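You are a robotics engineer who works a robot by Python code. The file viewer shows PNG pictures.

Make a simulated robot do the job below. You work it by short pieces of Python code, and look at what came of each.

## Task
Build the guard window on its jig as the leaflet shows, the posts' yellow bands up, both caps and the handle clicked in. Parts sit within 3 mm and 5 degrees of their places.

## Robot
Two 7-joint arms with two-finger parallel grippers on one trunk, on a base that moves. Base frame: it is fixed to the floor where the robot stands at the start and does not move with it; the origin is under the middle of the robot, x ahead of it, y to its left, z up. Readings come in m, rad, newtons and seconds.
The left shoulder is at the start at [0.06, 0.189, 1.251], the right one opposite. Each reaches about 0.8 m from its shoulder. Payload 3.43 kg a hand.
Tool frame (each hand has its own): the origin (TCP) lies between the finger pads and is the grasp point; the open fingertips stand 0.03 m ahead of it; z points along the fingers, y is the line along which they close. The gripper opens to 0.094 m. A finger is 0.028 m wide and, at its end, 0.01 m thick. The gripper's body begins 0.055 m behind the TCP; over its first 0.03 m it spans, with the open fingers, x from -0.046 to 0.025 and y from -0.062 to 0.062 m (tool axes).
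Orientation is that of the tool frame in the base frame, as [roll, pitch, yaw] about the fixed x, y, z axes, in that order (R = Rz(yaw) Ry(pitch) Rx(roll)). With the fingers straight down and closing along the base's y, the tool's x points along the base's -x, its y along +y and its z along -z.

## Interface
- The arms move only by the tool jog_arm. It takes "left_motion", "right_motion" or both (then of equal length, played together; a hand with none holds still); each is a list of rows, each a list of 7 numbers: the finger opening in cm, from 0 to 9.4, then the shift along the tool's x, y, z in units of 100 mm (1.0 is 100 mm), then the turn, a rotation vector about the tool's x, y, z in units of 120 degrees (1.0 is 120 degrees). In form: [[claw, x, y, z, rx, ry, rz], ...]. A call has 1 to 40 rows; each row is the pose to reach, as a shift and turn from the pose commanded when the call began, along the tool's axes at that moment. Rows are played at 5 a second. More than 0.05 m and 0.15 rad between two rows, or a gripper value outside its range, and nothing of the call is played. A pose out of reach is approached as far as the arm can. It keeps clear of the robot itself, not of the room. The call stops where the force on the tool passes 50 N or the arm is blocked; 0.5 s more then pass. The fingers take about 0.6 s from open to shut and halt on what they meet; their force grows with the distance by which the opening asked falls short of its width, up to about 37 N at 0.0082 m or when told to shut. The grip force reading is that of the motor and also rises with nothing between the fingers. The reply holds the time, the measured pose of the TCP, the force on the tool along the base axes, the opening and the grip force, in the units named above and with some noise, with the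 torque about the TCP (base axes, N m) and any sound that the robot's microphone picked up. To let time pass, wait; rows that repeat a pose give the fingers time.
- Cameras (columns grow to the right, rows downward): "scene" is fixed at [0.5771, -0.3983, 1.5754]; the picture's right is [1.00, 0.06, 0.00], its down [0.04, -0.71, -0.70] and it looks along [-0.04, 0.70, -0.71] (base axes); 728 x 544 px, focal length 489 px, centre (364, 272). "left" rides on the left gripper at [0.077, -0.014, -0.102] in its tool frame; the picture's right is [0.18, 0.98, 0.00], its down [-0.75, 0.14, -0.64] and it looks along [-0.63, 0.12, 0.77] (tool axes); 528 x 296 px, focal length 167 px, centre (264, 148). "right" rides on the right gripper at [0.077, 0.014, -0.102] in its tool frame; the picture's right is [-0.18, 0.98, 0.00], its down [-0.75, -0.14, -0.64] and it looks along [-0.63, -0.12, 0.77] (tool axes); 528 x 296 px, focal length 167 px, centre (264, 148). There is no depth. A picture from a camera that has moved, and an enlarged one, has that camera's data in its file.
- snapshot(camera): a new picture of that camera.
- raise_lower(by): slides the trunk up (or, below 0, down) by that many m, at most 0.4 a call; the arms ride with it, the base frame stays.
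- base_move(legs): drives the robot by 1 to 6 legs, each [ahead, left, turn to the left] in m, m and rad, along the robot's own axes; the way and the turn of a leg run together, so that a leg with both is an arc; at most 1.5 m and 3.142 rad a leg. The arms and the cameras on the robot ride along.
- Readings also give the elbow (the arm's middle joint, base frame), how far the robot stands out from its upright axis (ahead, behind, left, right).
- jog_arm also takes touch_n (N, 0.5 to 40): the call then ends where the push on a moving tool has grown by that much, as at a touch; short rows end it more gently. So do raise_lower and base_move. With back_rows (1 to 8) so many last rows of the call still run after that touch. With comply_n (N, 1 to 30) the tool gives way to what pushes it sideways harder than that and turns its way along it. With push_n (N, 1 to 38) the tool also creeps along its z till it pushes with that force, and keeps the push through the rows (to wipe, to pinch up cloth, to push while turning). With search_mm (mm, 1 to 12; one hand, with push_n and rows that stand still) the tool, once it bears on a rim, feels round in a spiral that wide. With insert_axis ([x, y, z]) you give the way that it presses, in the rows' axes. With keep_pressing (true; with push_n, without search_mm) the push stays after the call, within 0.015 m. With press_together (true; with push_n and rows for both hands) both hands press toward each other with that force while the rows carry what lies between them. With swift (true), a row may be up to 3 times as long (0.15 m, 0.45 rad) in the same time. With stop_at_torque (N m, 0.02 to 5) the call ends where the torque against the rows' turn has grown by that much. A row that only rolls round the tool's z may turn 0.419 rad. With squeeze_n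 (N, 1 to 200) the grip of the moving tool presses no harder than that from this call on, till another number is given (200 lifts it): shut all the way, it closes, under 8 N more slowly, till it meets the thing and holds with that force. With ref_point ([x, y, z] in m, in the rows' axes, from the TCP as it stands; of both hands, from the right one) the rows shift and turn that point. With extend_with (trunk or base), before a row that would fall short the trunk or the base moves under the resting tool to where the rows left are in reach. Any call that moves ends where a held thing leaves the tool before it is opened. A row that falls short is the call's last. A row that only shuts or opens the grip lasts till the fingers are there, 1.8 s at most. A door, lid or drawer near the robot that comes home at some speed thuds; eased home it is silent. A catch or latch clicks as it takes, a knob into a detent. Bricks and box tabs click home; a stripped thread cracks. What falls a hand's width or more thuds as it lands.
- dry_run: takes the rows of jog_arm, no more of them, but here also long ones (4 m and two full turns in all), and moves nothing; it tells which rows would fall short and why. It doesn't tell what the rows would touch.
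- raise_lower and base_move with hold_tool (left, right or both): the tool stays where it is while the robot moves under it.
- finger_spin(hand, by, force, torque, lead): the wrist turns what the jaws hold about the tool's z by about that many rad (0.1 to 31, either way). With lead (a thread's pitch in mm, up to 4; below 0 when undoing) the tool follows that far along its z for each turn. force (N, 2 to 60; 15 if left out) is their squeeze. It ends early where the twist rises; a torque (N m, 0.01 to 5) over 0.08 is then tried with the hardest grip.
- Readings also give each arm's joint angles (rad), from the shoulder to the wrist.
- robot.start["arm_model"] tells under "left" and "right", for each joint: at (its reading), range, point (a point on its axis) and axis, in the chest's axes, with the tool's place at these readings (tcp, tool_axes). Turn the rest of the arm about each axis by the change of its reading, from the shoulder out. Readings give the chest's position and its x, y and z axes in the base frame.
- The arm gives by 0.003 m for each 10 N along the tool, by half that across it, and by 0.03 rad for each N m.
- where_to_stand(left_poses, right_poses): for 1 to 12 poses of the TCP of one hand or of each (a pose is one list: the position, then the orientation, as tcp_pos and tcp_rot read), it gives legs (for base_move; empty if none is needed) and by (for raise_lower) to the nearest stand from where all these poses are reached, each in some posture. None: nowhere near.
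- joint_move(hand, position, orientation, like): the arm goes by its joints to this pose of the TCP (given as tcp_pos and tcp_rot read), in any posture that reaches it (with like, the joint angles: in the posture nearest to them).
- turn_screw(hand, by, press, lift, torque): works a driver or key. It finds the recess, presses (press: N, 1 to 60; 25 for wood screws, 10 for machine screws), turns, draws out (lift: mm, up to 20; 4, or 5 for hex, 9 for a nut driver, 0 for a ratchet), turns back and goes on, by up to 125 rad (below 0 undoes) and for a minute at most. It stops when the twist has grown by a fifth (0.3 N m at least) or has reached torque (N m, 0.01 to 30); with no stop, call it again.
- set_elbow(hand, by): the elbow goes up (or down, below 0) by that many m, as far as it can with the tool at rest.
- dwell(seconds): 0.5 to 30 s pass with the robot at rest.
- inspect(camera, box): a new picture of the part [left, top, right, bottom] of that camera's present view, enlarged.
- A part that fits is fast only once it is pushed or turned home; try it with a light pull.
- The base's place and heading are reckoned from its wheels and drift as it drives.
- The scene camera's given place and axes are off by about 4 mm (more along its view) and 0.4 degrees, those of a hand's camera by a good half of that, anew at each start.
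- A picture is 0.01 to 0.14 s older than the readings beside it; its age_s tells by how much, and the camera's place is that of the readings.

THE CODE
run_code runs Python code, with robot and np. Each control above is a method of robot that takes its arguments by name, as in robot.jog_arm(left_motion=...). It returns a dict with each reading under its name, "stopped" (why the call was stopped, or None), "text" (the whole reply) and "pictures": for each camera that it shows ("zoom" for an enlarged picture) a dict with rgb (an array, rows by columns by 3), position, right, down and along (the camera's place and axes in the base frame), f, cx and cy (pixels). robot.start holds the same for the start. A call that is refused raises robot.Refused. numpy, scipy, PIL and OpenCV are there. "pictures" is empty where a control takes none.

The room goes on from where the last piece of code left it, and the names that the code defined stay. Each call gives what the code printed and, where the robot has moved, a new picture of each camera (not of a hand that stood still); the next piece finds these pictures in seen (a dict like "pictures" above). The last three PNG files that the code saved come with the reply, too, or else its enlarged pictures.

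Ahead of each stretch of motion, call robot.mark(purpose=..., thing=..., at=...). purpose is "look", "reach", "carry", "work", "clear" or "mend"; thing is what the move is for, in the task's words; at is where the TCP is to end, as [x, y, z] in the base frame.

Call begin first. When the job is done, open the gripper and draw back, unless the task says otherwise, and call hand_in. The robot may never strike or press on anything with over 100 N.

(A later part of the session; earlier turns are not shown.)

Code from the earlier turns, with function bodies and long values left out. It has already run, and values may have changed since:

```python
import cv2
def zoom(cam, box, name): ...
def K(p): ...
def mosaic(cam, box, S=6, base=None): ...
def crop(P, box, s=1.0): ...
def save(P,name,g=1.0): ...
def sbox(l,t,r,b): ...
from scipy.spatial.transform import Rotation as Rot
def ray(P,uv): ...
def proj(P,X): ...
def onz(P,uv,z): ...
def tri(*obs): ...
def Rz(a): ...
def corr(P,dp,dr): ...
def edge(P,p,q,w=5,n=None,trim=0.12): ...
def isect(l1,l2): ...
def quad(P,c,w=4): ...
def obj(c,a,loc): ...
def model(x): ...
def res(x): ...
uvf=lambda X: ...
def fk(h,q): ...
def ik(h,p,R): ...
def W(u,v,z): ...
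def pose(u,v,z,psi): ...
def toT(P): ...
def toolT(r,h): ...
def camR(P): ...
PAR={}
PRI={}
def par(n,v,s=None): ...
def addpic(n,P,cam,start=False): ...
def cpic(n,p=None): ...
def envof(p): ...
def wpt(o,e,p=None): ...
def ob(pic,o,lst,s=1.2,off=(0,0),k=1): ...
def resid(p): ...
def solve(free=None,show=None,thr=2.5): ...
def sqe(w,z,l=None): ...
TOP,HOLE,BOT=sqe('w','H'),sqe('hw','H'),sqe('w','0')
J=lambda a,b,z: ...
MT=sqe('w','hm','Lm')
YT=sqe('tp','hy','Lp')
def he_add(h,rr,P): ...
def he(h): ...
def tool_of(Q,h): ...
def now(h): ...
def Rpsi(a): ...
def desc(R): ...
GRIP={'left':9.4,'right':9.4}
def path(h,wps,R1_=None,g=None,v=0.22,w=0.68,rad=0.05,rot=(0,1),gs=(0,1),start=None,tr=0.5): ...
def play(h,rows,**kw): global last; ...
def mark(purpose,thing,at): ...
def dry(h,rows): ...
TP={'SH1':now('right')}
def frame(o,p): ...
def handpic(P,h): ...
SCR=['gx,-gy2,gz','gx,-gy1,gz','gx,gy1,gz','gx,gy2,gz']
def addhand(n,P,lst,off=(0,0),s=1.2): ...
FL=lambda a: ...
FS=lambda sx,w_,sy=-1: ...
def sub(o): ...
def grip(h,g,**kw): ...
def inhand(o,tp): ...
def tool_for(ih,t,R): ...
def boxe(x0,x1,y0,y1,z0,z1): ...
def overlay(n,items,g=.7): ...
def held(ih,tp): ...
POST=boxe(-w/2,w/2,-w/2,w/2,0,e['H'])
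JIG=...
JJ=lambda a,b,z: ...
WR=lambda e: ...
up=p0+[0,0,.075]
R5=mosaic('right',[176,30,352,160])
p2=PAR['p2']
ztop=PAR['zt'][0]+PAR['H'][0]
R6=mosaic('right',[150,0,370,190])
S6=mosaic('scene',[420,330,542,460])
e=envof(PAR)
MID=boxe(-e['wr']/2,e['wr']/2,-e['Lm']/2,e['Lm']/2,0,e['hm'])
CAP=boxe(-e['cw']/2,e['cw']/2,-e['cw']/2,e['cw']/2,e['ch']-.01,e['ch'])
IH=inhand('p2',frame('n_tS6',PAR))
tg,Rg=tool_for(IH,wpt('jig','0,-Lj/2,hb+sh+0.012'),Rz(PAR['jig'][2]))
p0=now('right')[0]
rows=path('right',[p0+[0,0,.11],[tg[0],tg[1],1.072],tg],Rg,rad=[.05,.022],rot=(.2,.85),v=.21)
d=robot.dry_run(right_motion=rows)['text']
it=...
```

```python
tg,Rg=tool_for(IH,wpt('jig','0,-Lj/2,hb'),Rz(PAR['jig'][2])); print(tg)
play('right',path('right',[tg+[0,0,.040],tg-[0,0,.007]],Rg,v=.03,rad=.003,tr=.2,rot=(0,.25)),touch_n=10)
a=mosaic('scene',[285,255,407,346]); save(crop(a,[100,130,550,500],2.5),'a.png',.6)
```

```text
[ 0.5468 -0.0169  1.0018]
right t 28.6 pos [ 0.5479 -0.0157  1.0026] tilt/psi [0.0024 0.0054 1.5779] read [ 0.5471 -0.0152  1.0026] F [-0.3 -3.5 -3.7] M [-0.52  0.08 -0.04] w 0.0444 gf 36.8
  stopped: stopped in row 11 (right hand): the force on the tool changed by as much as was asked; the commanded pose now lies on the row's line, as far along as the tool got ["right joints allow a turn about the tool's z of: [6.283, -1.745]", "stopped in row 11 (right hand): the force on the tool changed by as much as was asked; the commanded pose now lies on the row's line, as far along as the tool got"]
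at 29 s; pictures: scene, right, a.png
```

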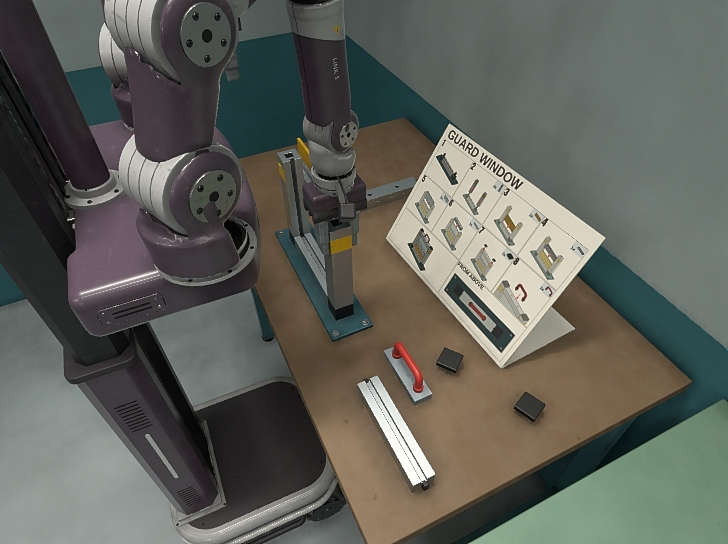

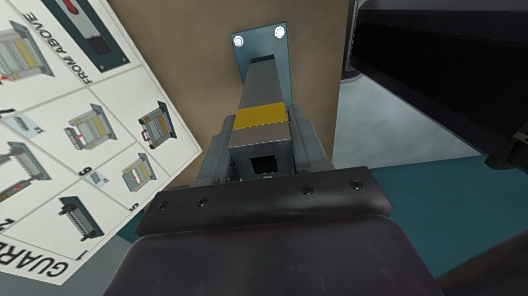

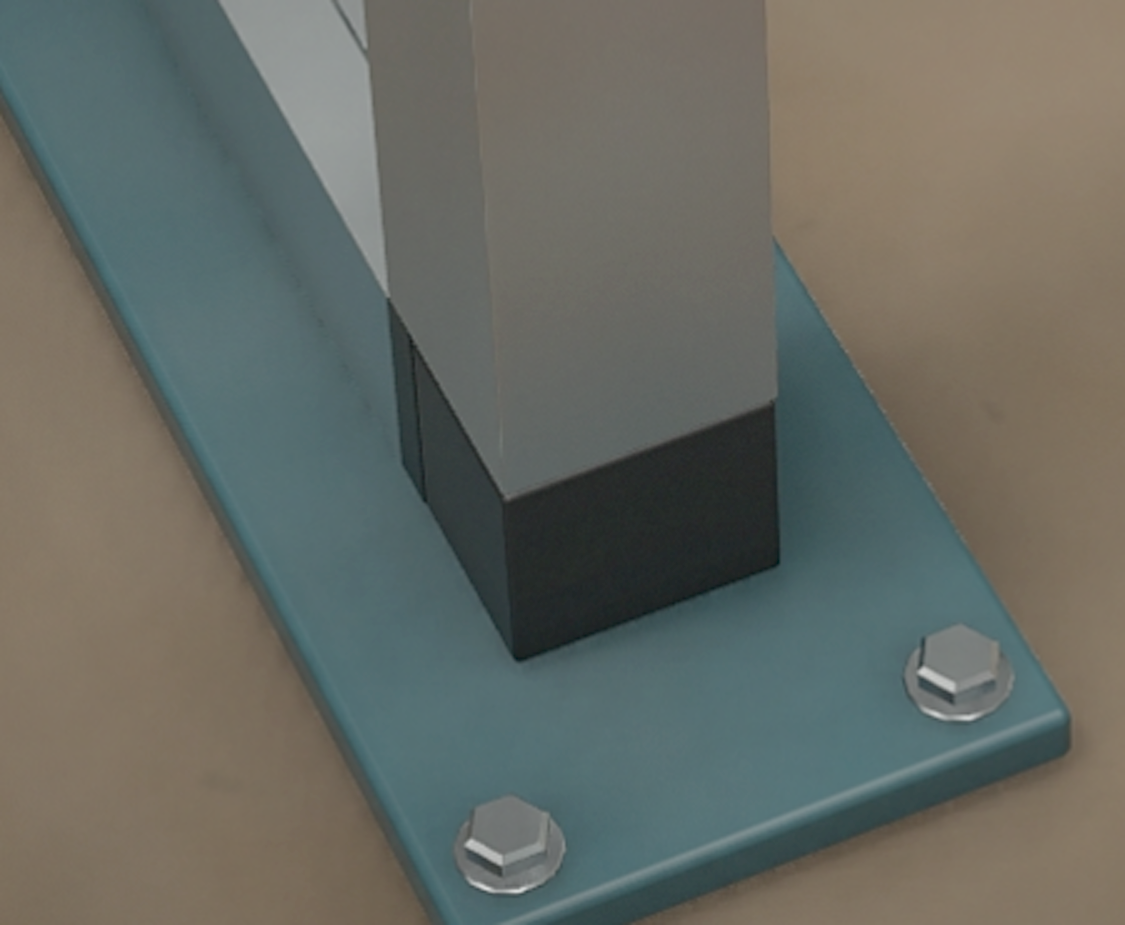

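```python
p0=now('right')[0]; park=np.array([.585,-.11,1.12])
mark('clear','second post',park)
GRIP['right']=7.0
play('right',[[7.0,0,0,0,0,0,0]]+path('right',[p0+[0,0,.10],park],v=.2,rad=.04))
y=PAR['yel']; zy=PAR['zt'][0]+PAR['hy'][0]; tg=np.array([y[0],y[1]-.029,zy+.007])
rows=path('left',[tg+[0,0,.10],tg],Rpsi(y[2]-np.pi/2),g=3.2,rad=.05,rot=(0,.8),gs=(0,.6))
d=robot.dry_run(left_motion=rows)['text']; print(d,len(rows))
if d.startswith('every row'):
    mark('reach','yellow panel',tg); play('left',rows); print(tg)
R8=mosaic('right',[176,49,352,197]); L8=mosaic('left',[132,0,440,190]); S8=mosaic('scene',[265,80,387,262]); TP['S8']=now('left')
addpic('R8',R8,'right');addpic('L8',L8,'left');addpic('S8',S8,'scene')
e=envof(PAR); YEL=boxe(-e['tp']/2,e['tp']/2,-e['Lp']/2,e['Lp']/2,.003,e['hy']); CLR=boxe(-e['tp']/2,e['tp']/2,-e['Lp']/2,e['Lp']/2,.003,e['hc'])
for n,s in(('PL',1),('PR',-1)): par(n,[*wpt('jig',f'0,{s}*Lj/2,hb'),0,0,PAR['jig'][2]],[.0005,.0005,.0002,.01,.01,.03])
it=[(frame('PL',PAR),POST,(255,0,0)),(frame('PR',PAR),POST,(255,0,0)),(frame('yel',PAR),YEL,(0,0,255)),(frame('clr',PAR),CLR,(0,255,0))]
save(overlay('R8',it),'a.png');save(overlay('L8',it),'b.png');save(cv2.resize(overlay('S8',it),None,fx=1.5,fy=1.5,interpolation=cv2.INTER_CUBIC),'c.png')
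```

```text
right t 31.4 pos [ 0.5849 -0.1112  1.1218] tilt/psi [ 0.0105 -0.0006  1.5762] read [ 0.5846 -0.1117  1.1216] F [-0.2  0.1 -0.3] M [ 0.02 -0.01 -0.03] w 0.0701 gf 0.1
  stopped: None ["right joints allow a turn about the tool's z of: [4.538, -1.396]"]
every row is in reach 17
left t 35.7 pos [0.6708 0.4265 0.8613] tilt/psi [-0.0015  0.0016 -1.5717] read [0.67   0.4253 0.8615] F [0.5 0.3 0.2] M [ 0.02 -0.01  0.  ] w 0.0319 gf 0.1
  stopped: None ["left joints allow a turn about the tool's z of: [0.873, -5.061]"]
[0.6716 0.4259 0.8606]
at 36 s; pictures: scene, right, left, a.png, b.png, c.png
```

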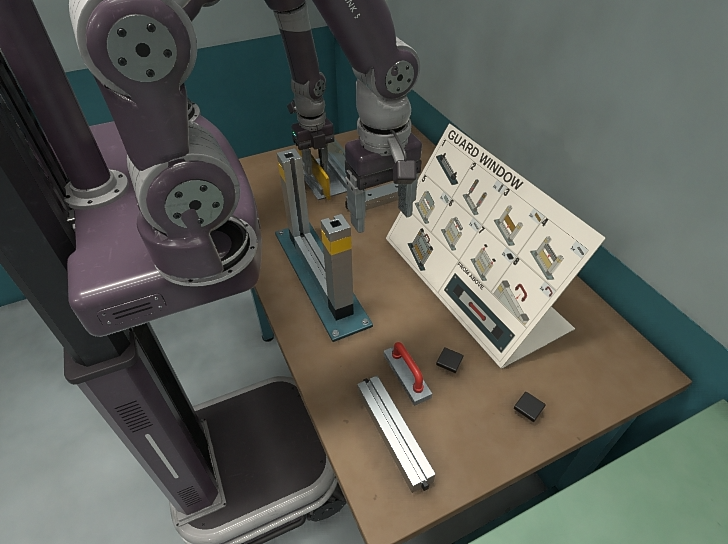

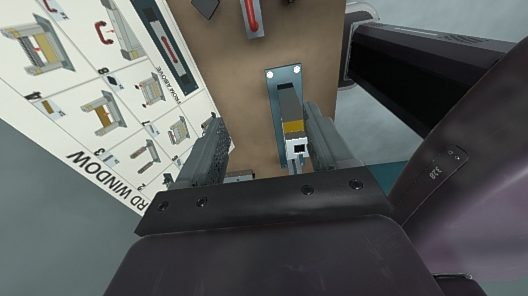

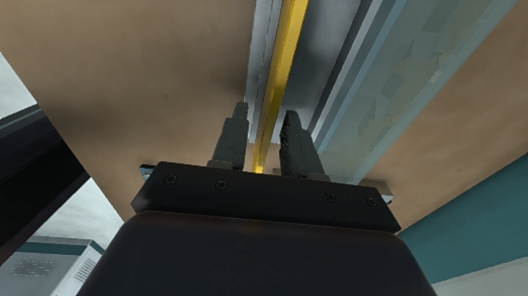

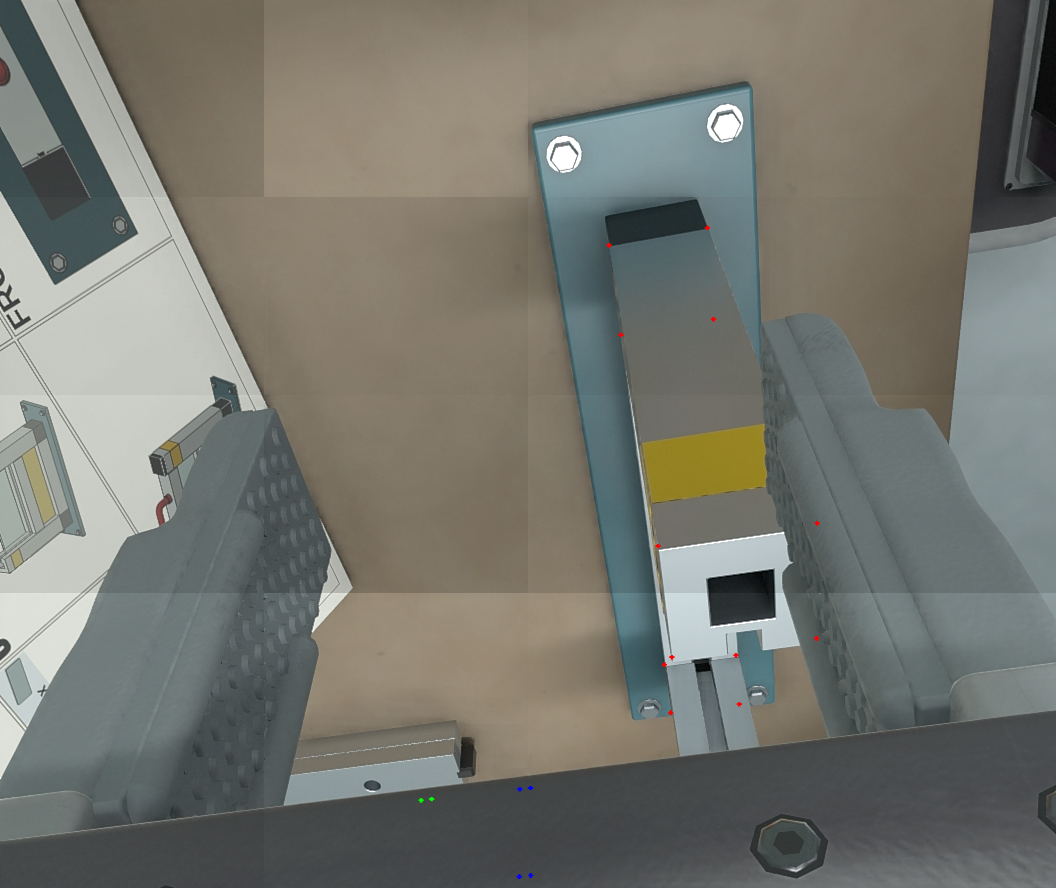

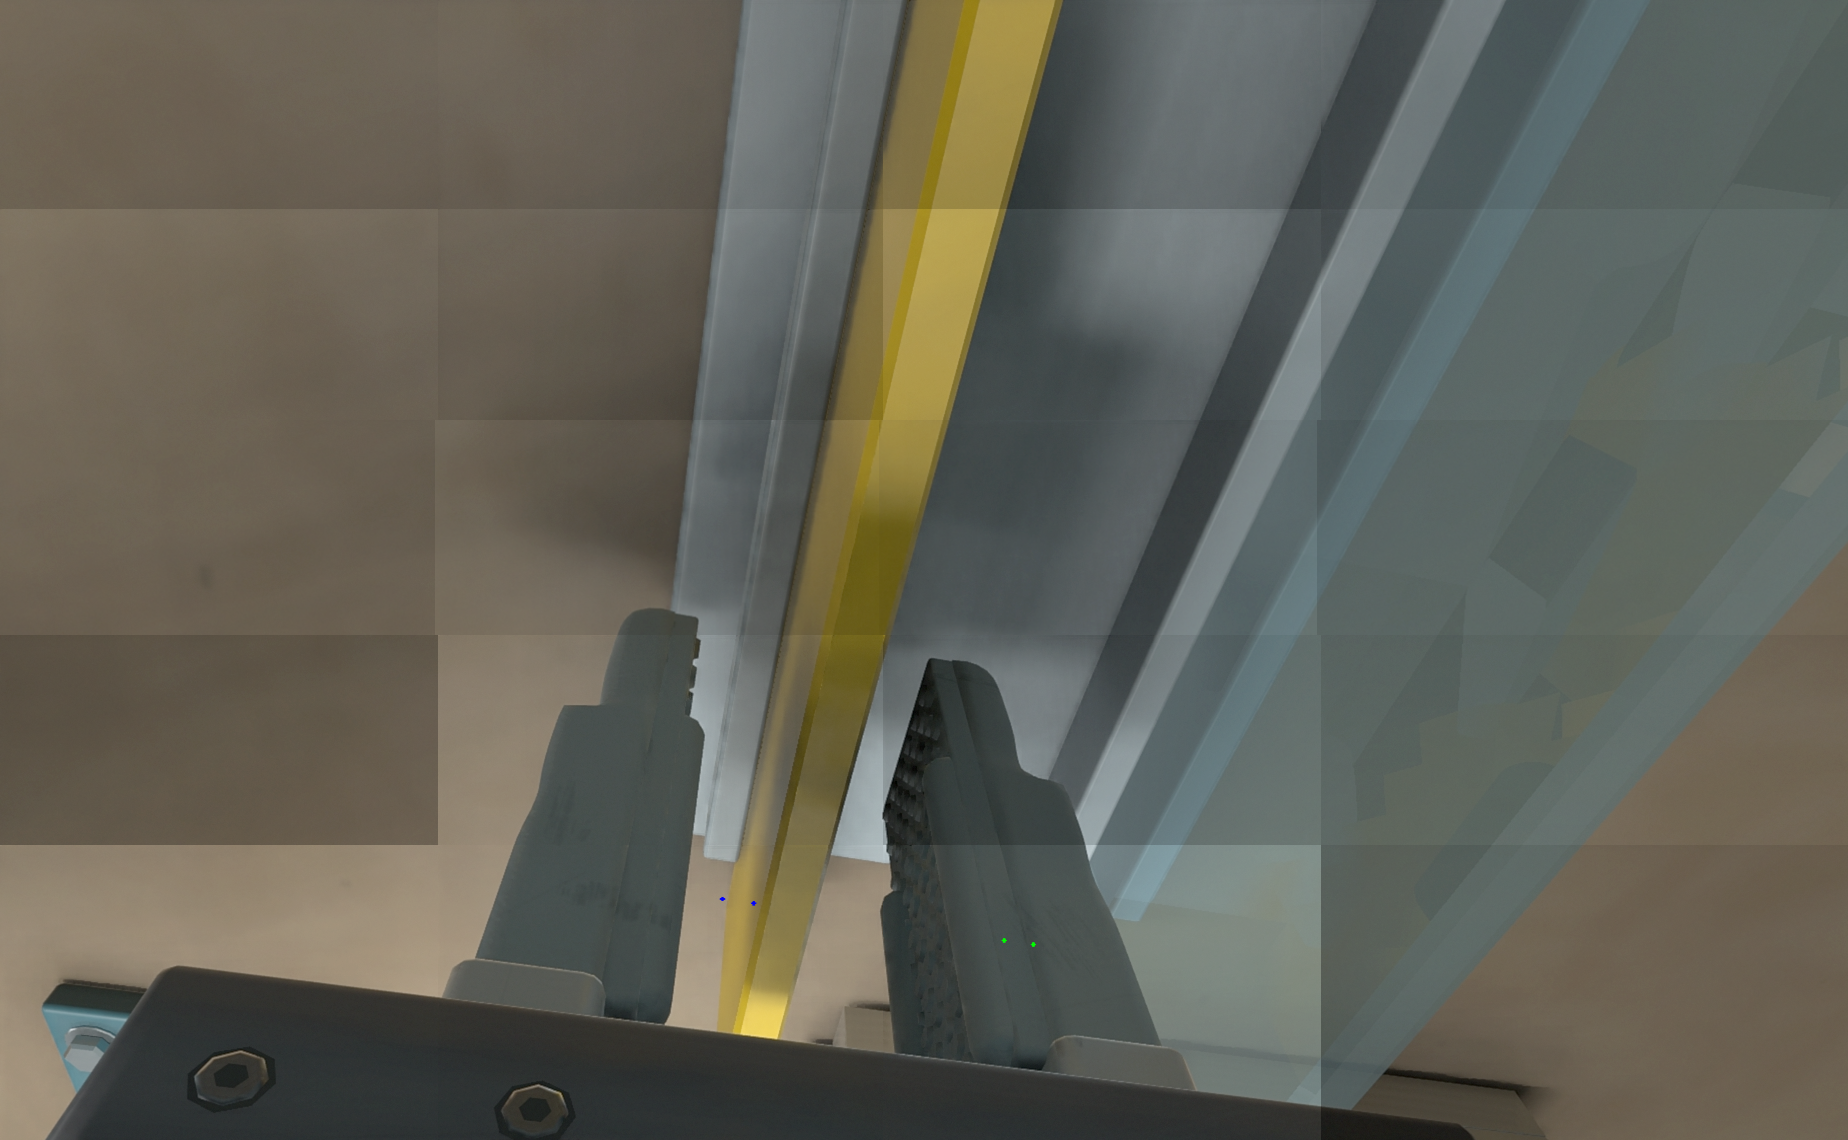

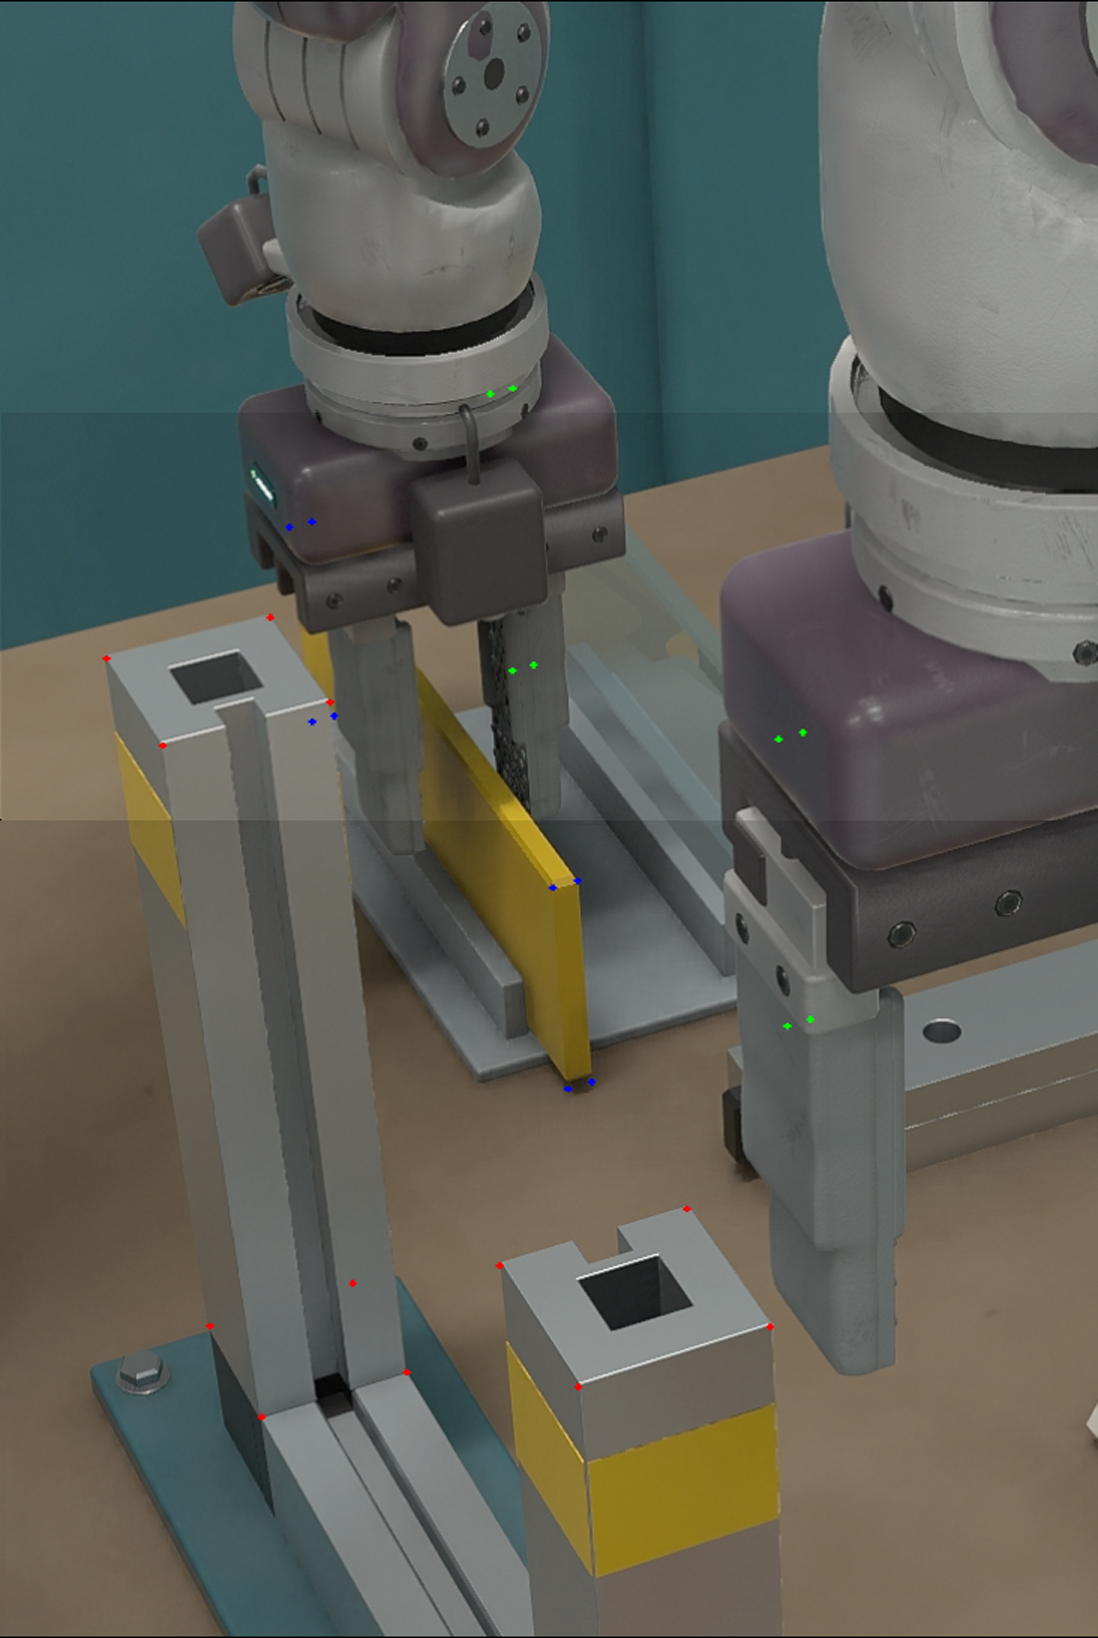

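```python
par('n_tS8',np.zeros(6),[.0005]*3+[.001]*3); ob('S8','n_tS8',[('-'+SCR[0],(334.5,600.5)),('-'+SCR[1],(394.5,585.5)),('-'+SCR[3],(600,534.5))],1.2,k=1.5)
ob('S8','PL',list(zip(TOP,quad(S8,np.array([(163,746),(330,702),(270,618),(106,659)])/1.5,2.5)))+list(zip(HOLE,quad(S8,np.array([(193,705),(264,686),(239,650),(168,668)])/1.5,2.5))),1)
ob('S8','PR',list(zip(TOP,quad(S8,np.array([(578,1387),(770,1326),(687,1209),(500,1266)])/1.5,2.5)))+list(zip(HOLE,quad(S8,np.array([(611,1330),(694,1304),(658,1253),(577,1279)])/1.5,2.5))),1)
ob('R5','PL',[(TOP[0],(632,358)),(TOP[1],(384,403)),(TOP[2],(442,606)),(TOP[3],(659,572)),(BOT[0],(580,114)),(BOT[1],(454,141))],1.5)
ob('R8','PR',[(TOP[1],(659,548)),(TOP[2],(671,664)),(BOT[0],(708,228)),(BOT[1],(610,246))]+list(zip(HOLE,[(774,569),(707,579),(710,627),(775,618)])),1.5)
ob('R8','jig',[('-bx,-by,bz',(726,124)),('bx,-by,bz',(564,155))])
for k in PAR:
    if k.startswith('n_'): PRI[k]=(np.zeros(6),np.array([.0005]*3+[.0008]*3))
solve(show=['jig','zt','H','Lj','right','left','PL','PR','yel','clr','Lp','n_tS8'],thr=4)
grip('left',0)
TP['gy']=now('left')
L9=mosaic('left',[220,0,330,180]); S9=mosaic('scene',[265,120,387,211]);addpic('L9',L9,'left');addpic('S9',S9,'scene')
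e=envof(PAR); YEL=sum([boxe(-e['tp']/2,e['tp']/2,-e['Lp']/2*k,e['Lp']/2*k,.006,e['hy']) for k in(1,.4,.1)],[])
it=[(frame('yel',PAR),YEL,(0,0,255))]
save(overlay('L9',it),'a.png');save(cv2.resize(overlay('S9',it),None,fx=1.5,fy=1.5,interpolation=cv2.INTER_CUBIC),'b.png')
```

```text
rms 0.62 n 294
jig [ 0.5468  0.1051 -0.0018] +- [0.0002 0.0003 0.0007]
zt [0.7802] +- [0.0004]
H [0.1991] +- [0.0004]
Lj [0.2398] +- [0.0003]
right [ 0.0001 -0.0022 -0.0027  0.0017 -0.0013  0.0016] +- [0.0001 0.0003 0.0004 0.0006 0.0006 0.0006]
left [-0.0008 -0.0001 -0.0002 -0.0014 -0.      0.0008] +- [0.0001 0.0004 0.0004 0.0013 0.0012 0.0008]
PL [ 0.5465  0.225   0.8249  0.0003  0.0008 -0.0035] +- [0.0003 0.0004 0.0002 0.0018 0.0016 0.004 ]
PR [ 0.5465 -0.0148  0.825  -0.0004  0.0017 -0.0025] +- [0.0004 0.0004 0.0002 0.0023 0.0018 0.005 ]
yel [ 0.6721  0.455  -0.001 ] +- [0.0005 0.0006 0.0027]
clr [0.7417 0.4545 0.0024] +- [0.0007 0.001  0.0033]
Lp [0.2144] +- [0.0006]
n_tS8 [-0.0005 -0.0002 -0.0005  0.0001 -0.0001 -0.    ] +- [0.0003 0.0004 0.0004 0.0008 0.0008 0.0008]
left t 36.3 pos [0.6718 0.4257 0.86  ] tilt/psi [-0.0019  0.0008 -1.5719] read [0.6703 0.4263 0.8608] F [1.4 0.4 1. ] M [-0.03 -0.07  0.  ] w 0.0074 gf 37.6
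  stopped: None ['left_mean force: [0.72, 0.32, 0.36]', 'right_mean force: [-0.01, -0.33, -0.29]', "left joints allow a turn about the tool's z of: [0.873, -5.061]"]
at 36 s; pictures: scene, left, a.png, b.png
```

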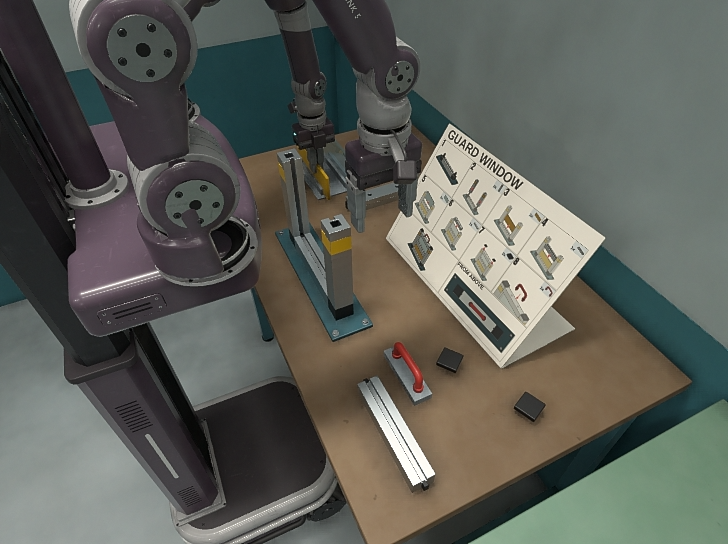

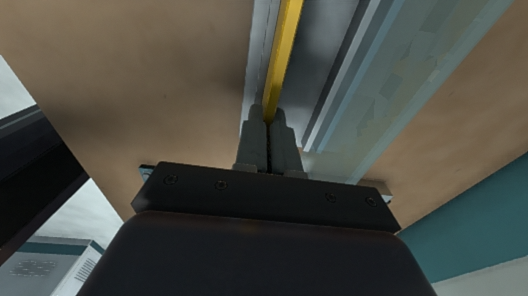

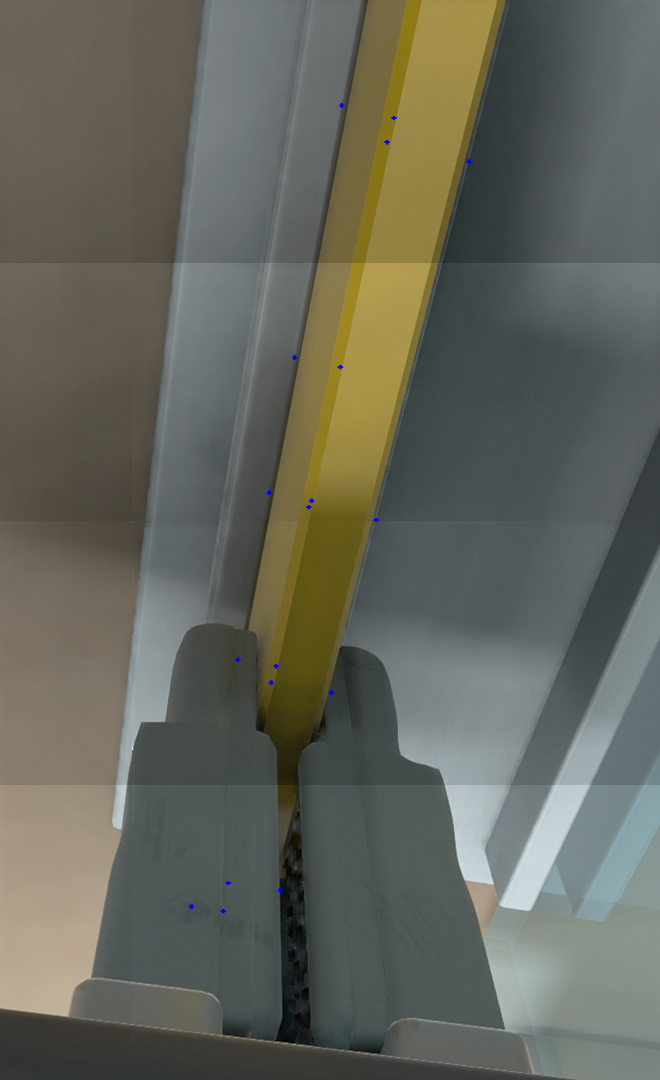

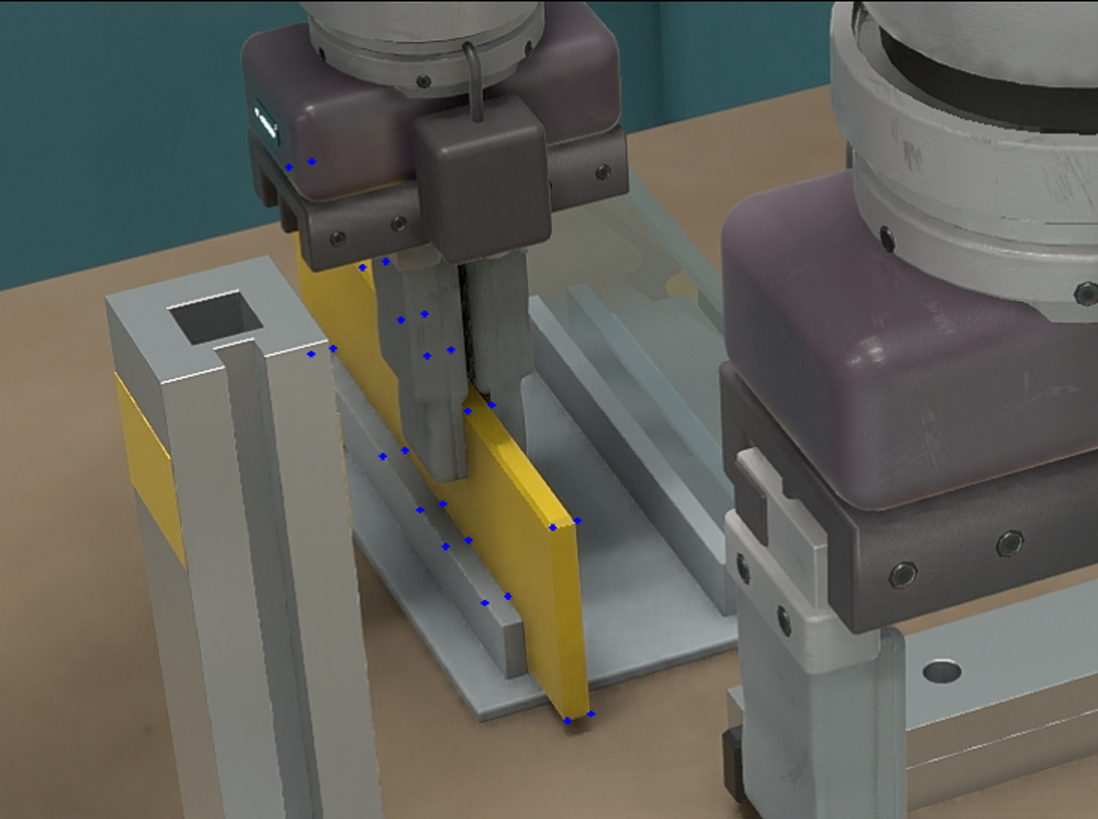

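```python
IH=inhand('yel',TP['gy']); print(IH)
IH=(np.array([IH[0][0],0,IH[0][2]]),IH[1])
def gap_centre():
    a,b=wpt('PL','0,-w/2+gd,H'),wpt('PR','0,w/2-gd,H'); return (a+b)/2,np.arctan2(-(a-b)[0],(a-b)[1]),np.linalg.norm(a-b)
gc,ga,gl=gap_centre(); print(gc,ga,gl)
tg,Rg=tool_for(IH,gc+[0,0,.008-.004],Rz(ga)); print(tg,desc(Rg))
p0=now('left')[0]
rows=path('left',[p0+[0,0,.13],[.64,.22,1.135],[tg[0],tg[1],1.135],tg],Rg,rad=[.08,.08,.025],rot=(.2,.85),v=.21)
d=robot.dry_run(left_motion=rows)['text']; print(d)
if d.startswith('every row'):
    mark('carry','yellow panel',tg-[0,0,.213]); play('left',rows)
    R10=mosaic('right',[250,110,338,185]); S10=mosaic('scene',[255,90,377,240]); L10=mosaic('left',[176,0,352,185]); TP['S10']=now('left')
    addpic('R10',R10,'right');addpic('S10',S10,'scene');addpic('L10',L10,'left')
    YEL=boxe(-e['tp']/2,e['tp']/2,-e['Lp']/2,e['Lp']/2,.006,e['hy'])
    it=[(held(IH,TP['S10']),YEL,(0,0,255)),(frame('PL',PAR),POST,(255,0,0)),(frame('PR',PAR),POST,(255,0,0))]
    up2=lambda im,k:cv2.resize(im,None,fx=k,fy=k,interpolation=cv2.INTER_CUBIC)
    save(up2(overlay('R10',it),2),'a.png');save(up2(overlay('S10',it),1.5),'b.png');save(overlay('L10',it),'c.png')
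    print(held(IH,TP['S10']))
```

```text
(array([0.0295, 0.0003, 0.0798]), array([[ 0.0002,  1.    , -0.0019],
       [ 1.    , -0.0002, -0.0008],
       [-0.0008, -0.0019, -1.    ]]))
[0.5468 0.1051 1.024 ] 0.001175159579029397 0.215832484893852
[0.5469 0.0758 1.1079] [-0.0019  0.0008 -1.5698]
every row is in reach
left t 40.6 pos [0.5473 0.0747 1.1089] tilt/psi [-0.0013  0.0048 -1.5705] read [0.5472 0.0745 1.1087] F [ 0.1 -0.3 -1.2] M [-0.06 -0.01  0.01] w 0.0075 gf 36.6
  stopped: None ["left joints allow a turn about the tool's z of: [2.094, -3.84]"]
(array([0.5469, 0.104 , 1.0291]), array([[ 1.    , -0.0005,  0.004 ],
       [ 0.0005,  1.    , -0.0005],
       [-0.004 ,  0.0005,  1.    ]]))
at 41 s; pictures: scene, left, a.png, b.png, c.png
```

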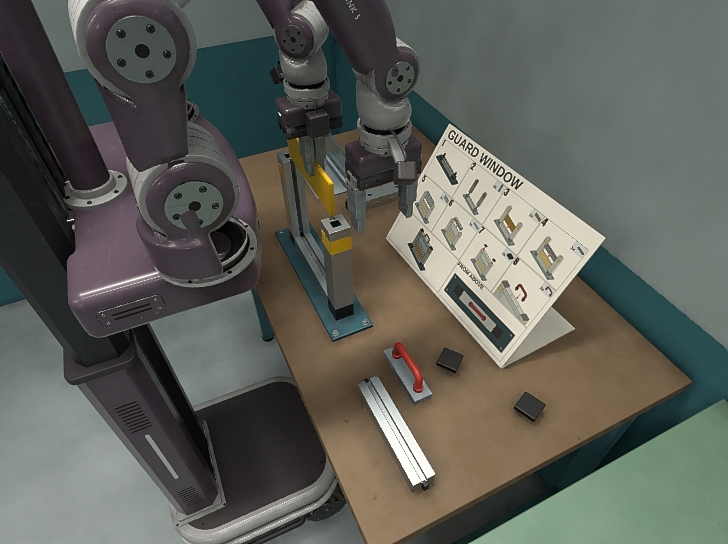

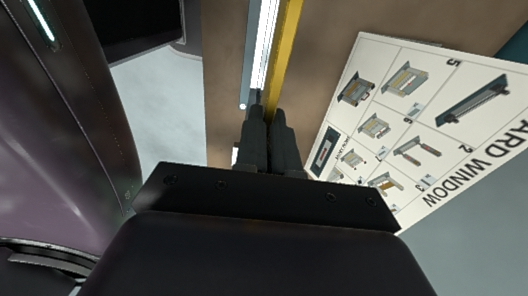

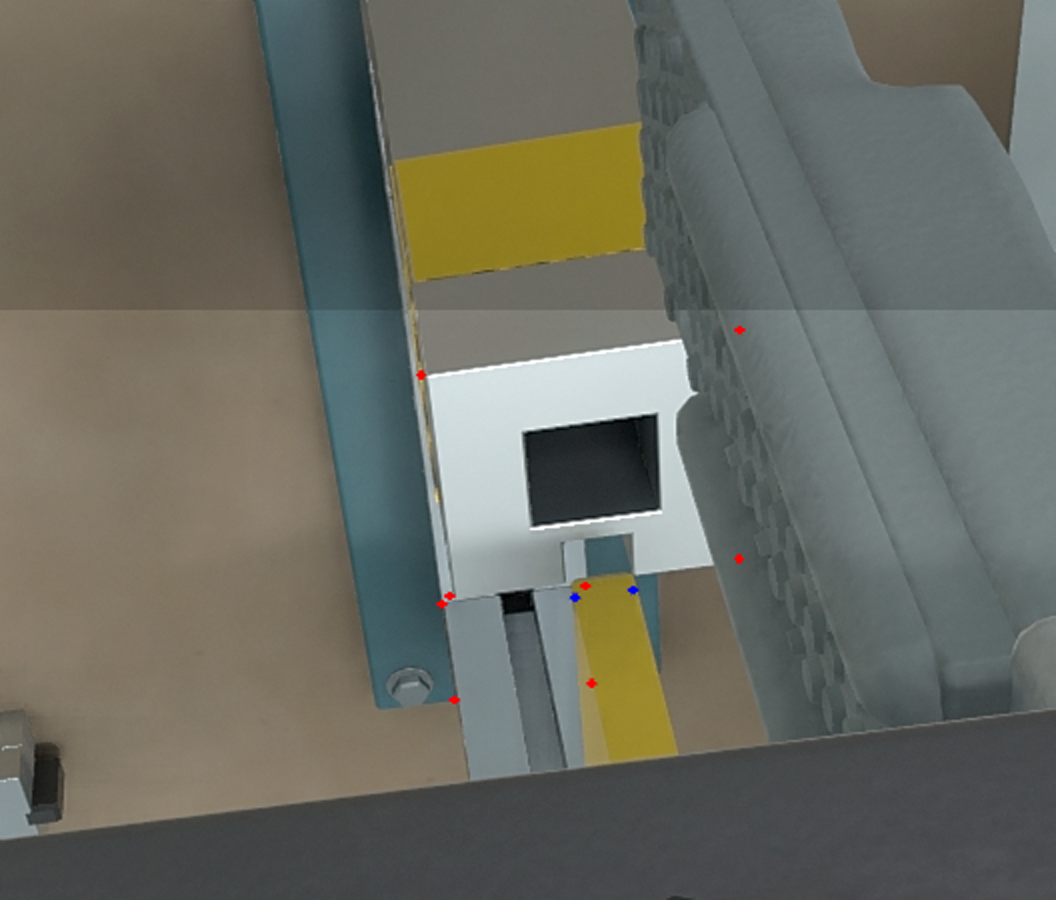

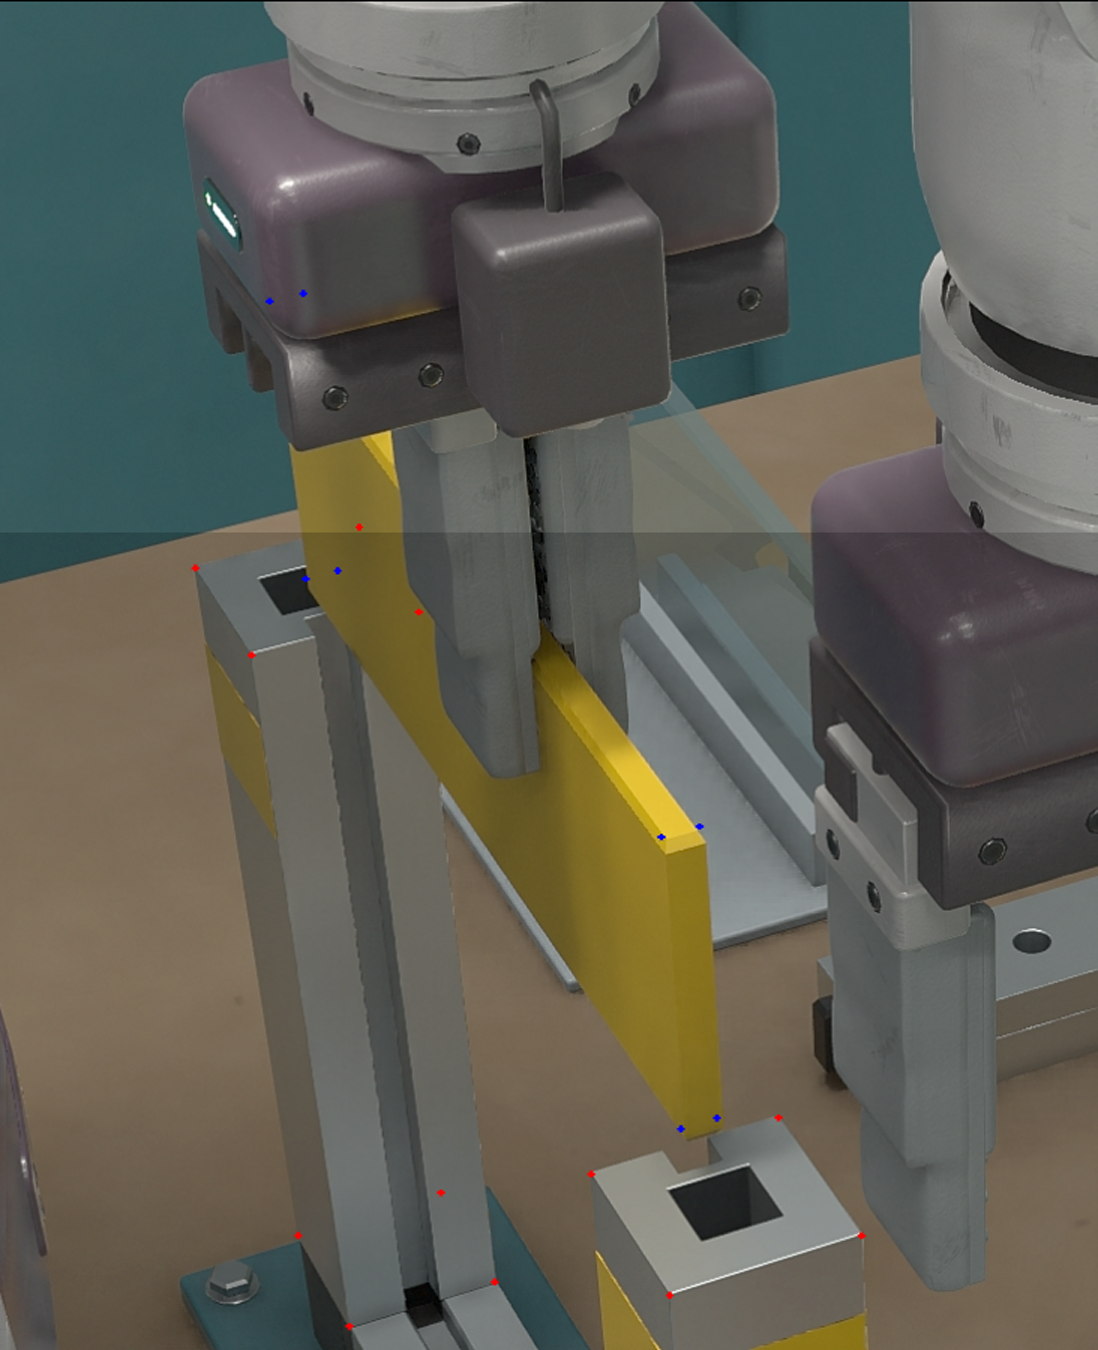

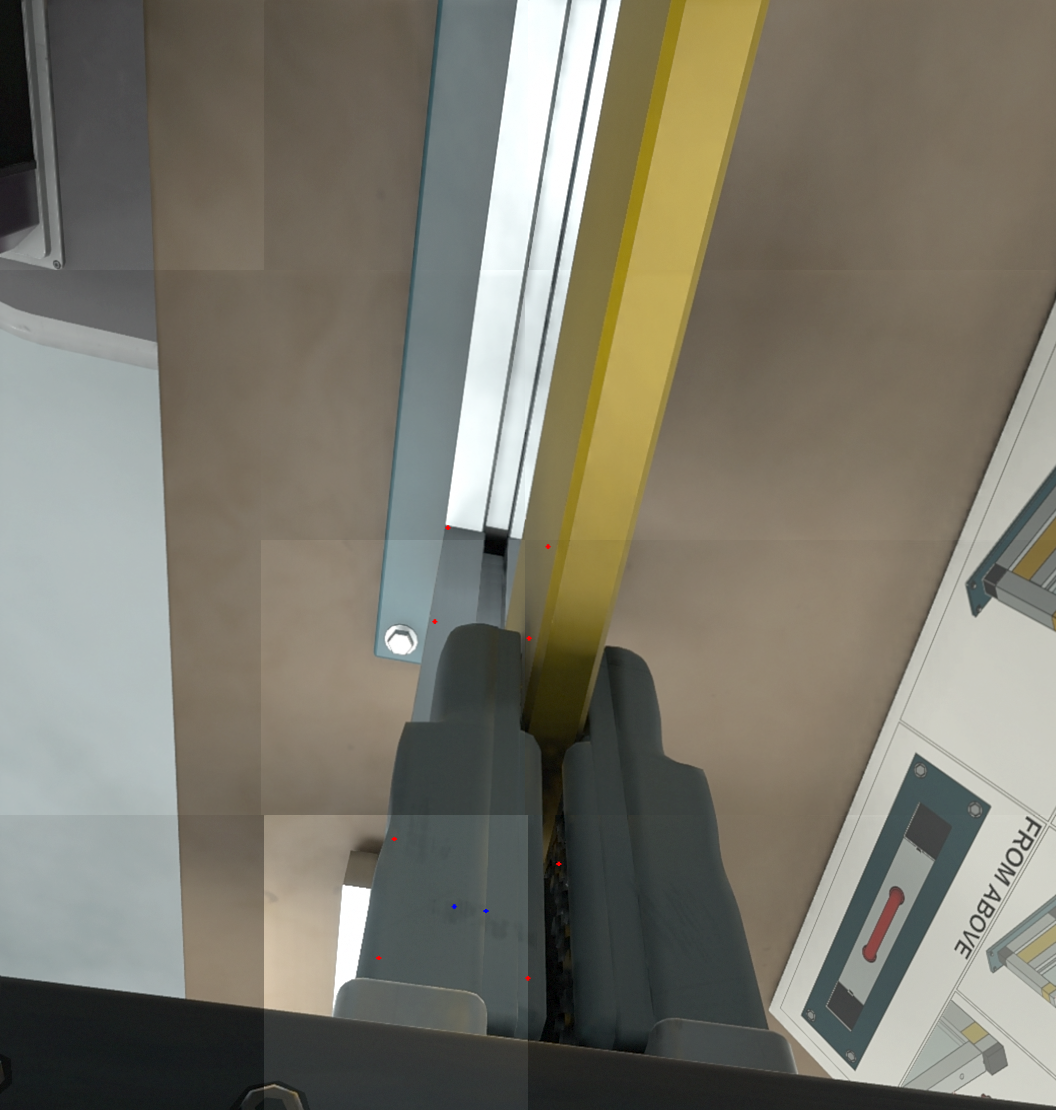

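```python
def tiles(lst,name,r=50,k=5,g=.7,cols=3):
    T=[]
    for P,(x,y) in lst:
        x,y=int(x),int(y); im=np.pad(P['rgb'],((r,r),(r,r),(0,0)))[y:y+2*r,x:x+2*r]
        im=np.ascontiguousarray(up2((255*(im/255.)**g).astype(np.uint8),k))
        for c in range((x-r+19)//20*20,x+r,20): cv2.line(im,((c-x+r)*k,0),((c-x+r)*k,8),(255,0,0),1); cv2.putText(im,str(c),((c-x+r)*k-14,22),0,.45,(255,0,0),1)
        for c in range((y-r+19)//20*20,y+r,20): cv2.line(im,(0,(c-y+r)*k),(8,(c-y+r)*k),(255,0,0),1); cv2.putText(im,str(c),(10,(c-y+r)*k+5),0,.45,(255,0,0),1)
        T.append(im)
    while len(T)%cols: T.append(T[0]*0)
    save(np.vstack([np.hstack(T[i:i+cols]) for i in range(0,len(T),cols)]),name)
    def back(u,v):
        i=int(v//(2*r*k))*cols+int(u//(2*r*k)); x,y=lst[i][1]; return (int(x)-r+(u%(2*r*k))/k,int(y)-r+(v%(2*r*k))/k)
    return back
bk=tiles([(S10,(455,560)),(S10,(465,765)),(S10,(210,400)),(R10,(300,290)),(S9,(375,350)),(S9,(385,470))],'a.png')
```

```text
at 41 s; pictures: a.png
```

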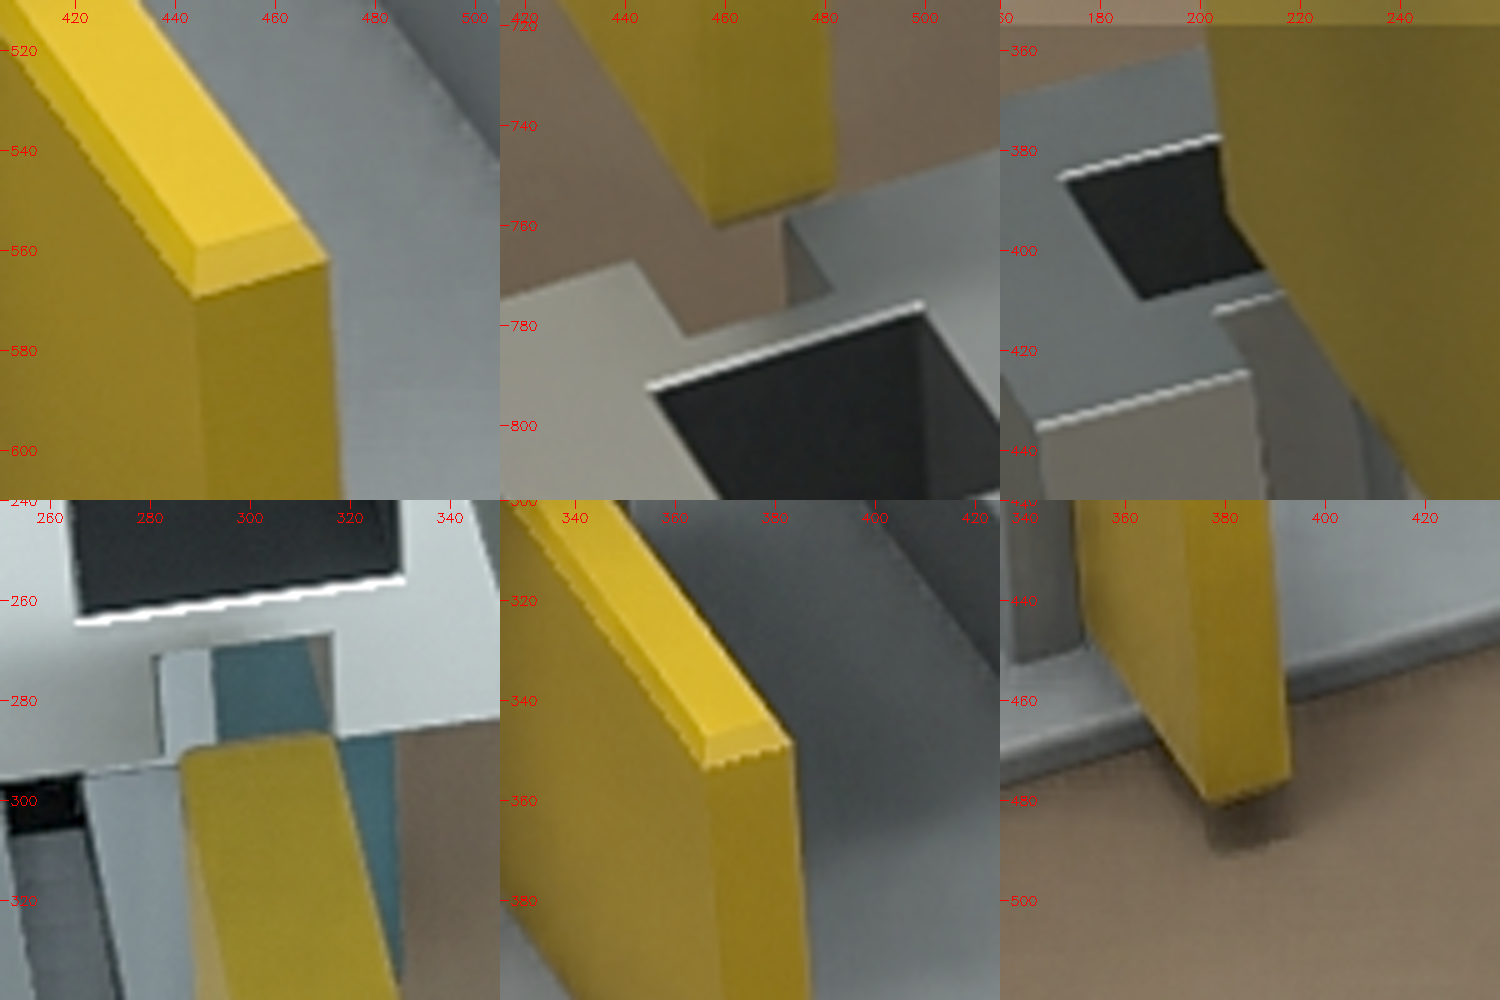

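```python
par('zb',.006); YB=sqe('tp','zb','Lp')
def parheld(n,ih,tp,sp=.001,sr=.004):
    t,R=held(ih,tp); a=np.arctan2(R[1,0],R[0,0]); rv=Rot.from_matrix(R@Rz(-a)).as_rotvec(); par(n,[*t,rv[0],rv[1],a],[sp]*3+[sr]*3)
parheld('yh',IH,TP['S10'])
ob('S10','yh',[(YT[0],bk(195,297)),(YT[1],bk(327,260)),(YB[0],bk(706,217)),(YB[1],bk(837,180)),(YB[3],bk(1226,208))],1)
ob('R10','yh',[(YB[1],bk(181,760)),(YB[0],bk(334,745))],1)
ob('R10','PR',[('gw/2,w/2-gd,H',bk(151,653)),('-gw/2,w/2-gd,H',bk(332,632)),('-gw/2,w/2,H',bk(336,737)),(HOLE[2],bk(79,620)),(HOLE[3],bk(403,577))],1)
ob('S9','yel',[(YT[0],bk(704,770)),(YT[1],bk(793,746)),(YB[0],bk(1206,798)),(YB[1],bk(1291,775))],1)
ob('L10','jig',[('-bx,-by,bz',(400,642)),(JJ(-1,-1,'hb'),(447,526))],1.5)
par('n_tS10',np.zeros(6),[.0005]*3+[.0008]*3); ob('S10','n_tS10',[('-'+SCR[0],(336,398)),('-'+SCR[1],(431,375)),('-'+SCR[3],(750,298.5))],1.2,k=1.5)
solve(show=['PL','PR','yel','Lp','tp','hy','zb','gw','gd','yh','n_tS10','n_R10'],thr=4); print(PRI['yh'][0]); print(gap_centre())
print(wpt('yh','0,-Lp/2,zb'),wpt('PR','0,w/2-gd,H'),wpt('yh','0,Lp/2,zb'),wpt('PL','0,-w/2+gd,H'))
```

```text
rms 0.62 n 315
PL [ 0.5465  0.225   0.8249  0.0007  0.0004 -0.0038] +- [0.0003 0.0004 0.0002 0.0018 0.0016 0.004 ]
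PR [ 0.5464 -0.0148  0.825   0.0005  0.0011 -0.0016] +- [0.0003 0.0004 0.0002 0.0021 0.0018 0.0047]
yel [ 0.6721  0.4555 -0.0043] +- [0.0004 0.0006 0.0026]
Lp [0.2144] +- [0.0005]
tp [0.0079] +- [0.0002]
hy [0.0724] +- [0.0005]
zb [0.0066] +- [0.0006]
gw [0.0095] +- [0.0001]
gd [0.0079] +- [0.0001]
yh [0.5471 0.103  1.0273 0.0011 0.0034 0.0016] +- [0.0003 0.0005 0.0006 0.0022 0.0029 0.0017]
n_tS10 [ 0.0001 -0.0006 -0.001   0.0002 -0.      0.    ] +- [0.0003 0.0004 0.0003 0.0008 0.0008 0.0008]
n_R10 [-0.0002  0.0001  0.     -0.0001 -0.0004  0.    ] +- [0.0002 0.0002 0.0002 0.0005 0.0005 0.0005]
[0.5469 0.104  1.0291 0.0005 0.004  0.0005]
(array([0.5466, 0.105 , 1.0243]), np.float64(0.00047404222382837265), np.float64(0.21602876410525743))
[ 0.5473 -0.0042  1.0337] [ 0.5467 -0.0031  1.0244] [0.5469 0.2102 1.034 ] [0.5466 0.213  1.0243]
at 41 s; pictures: none, as the robot has not moved
```

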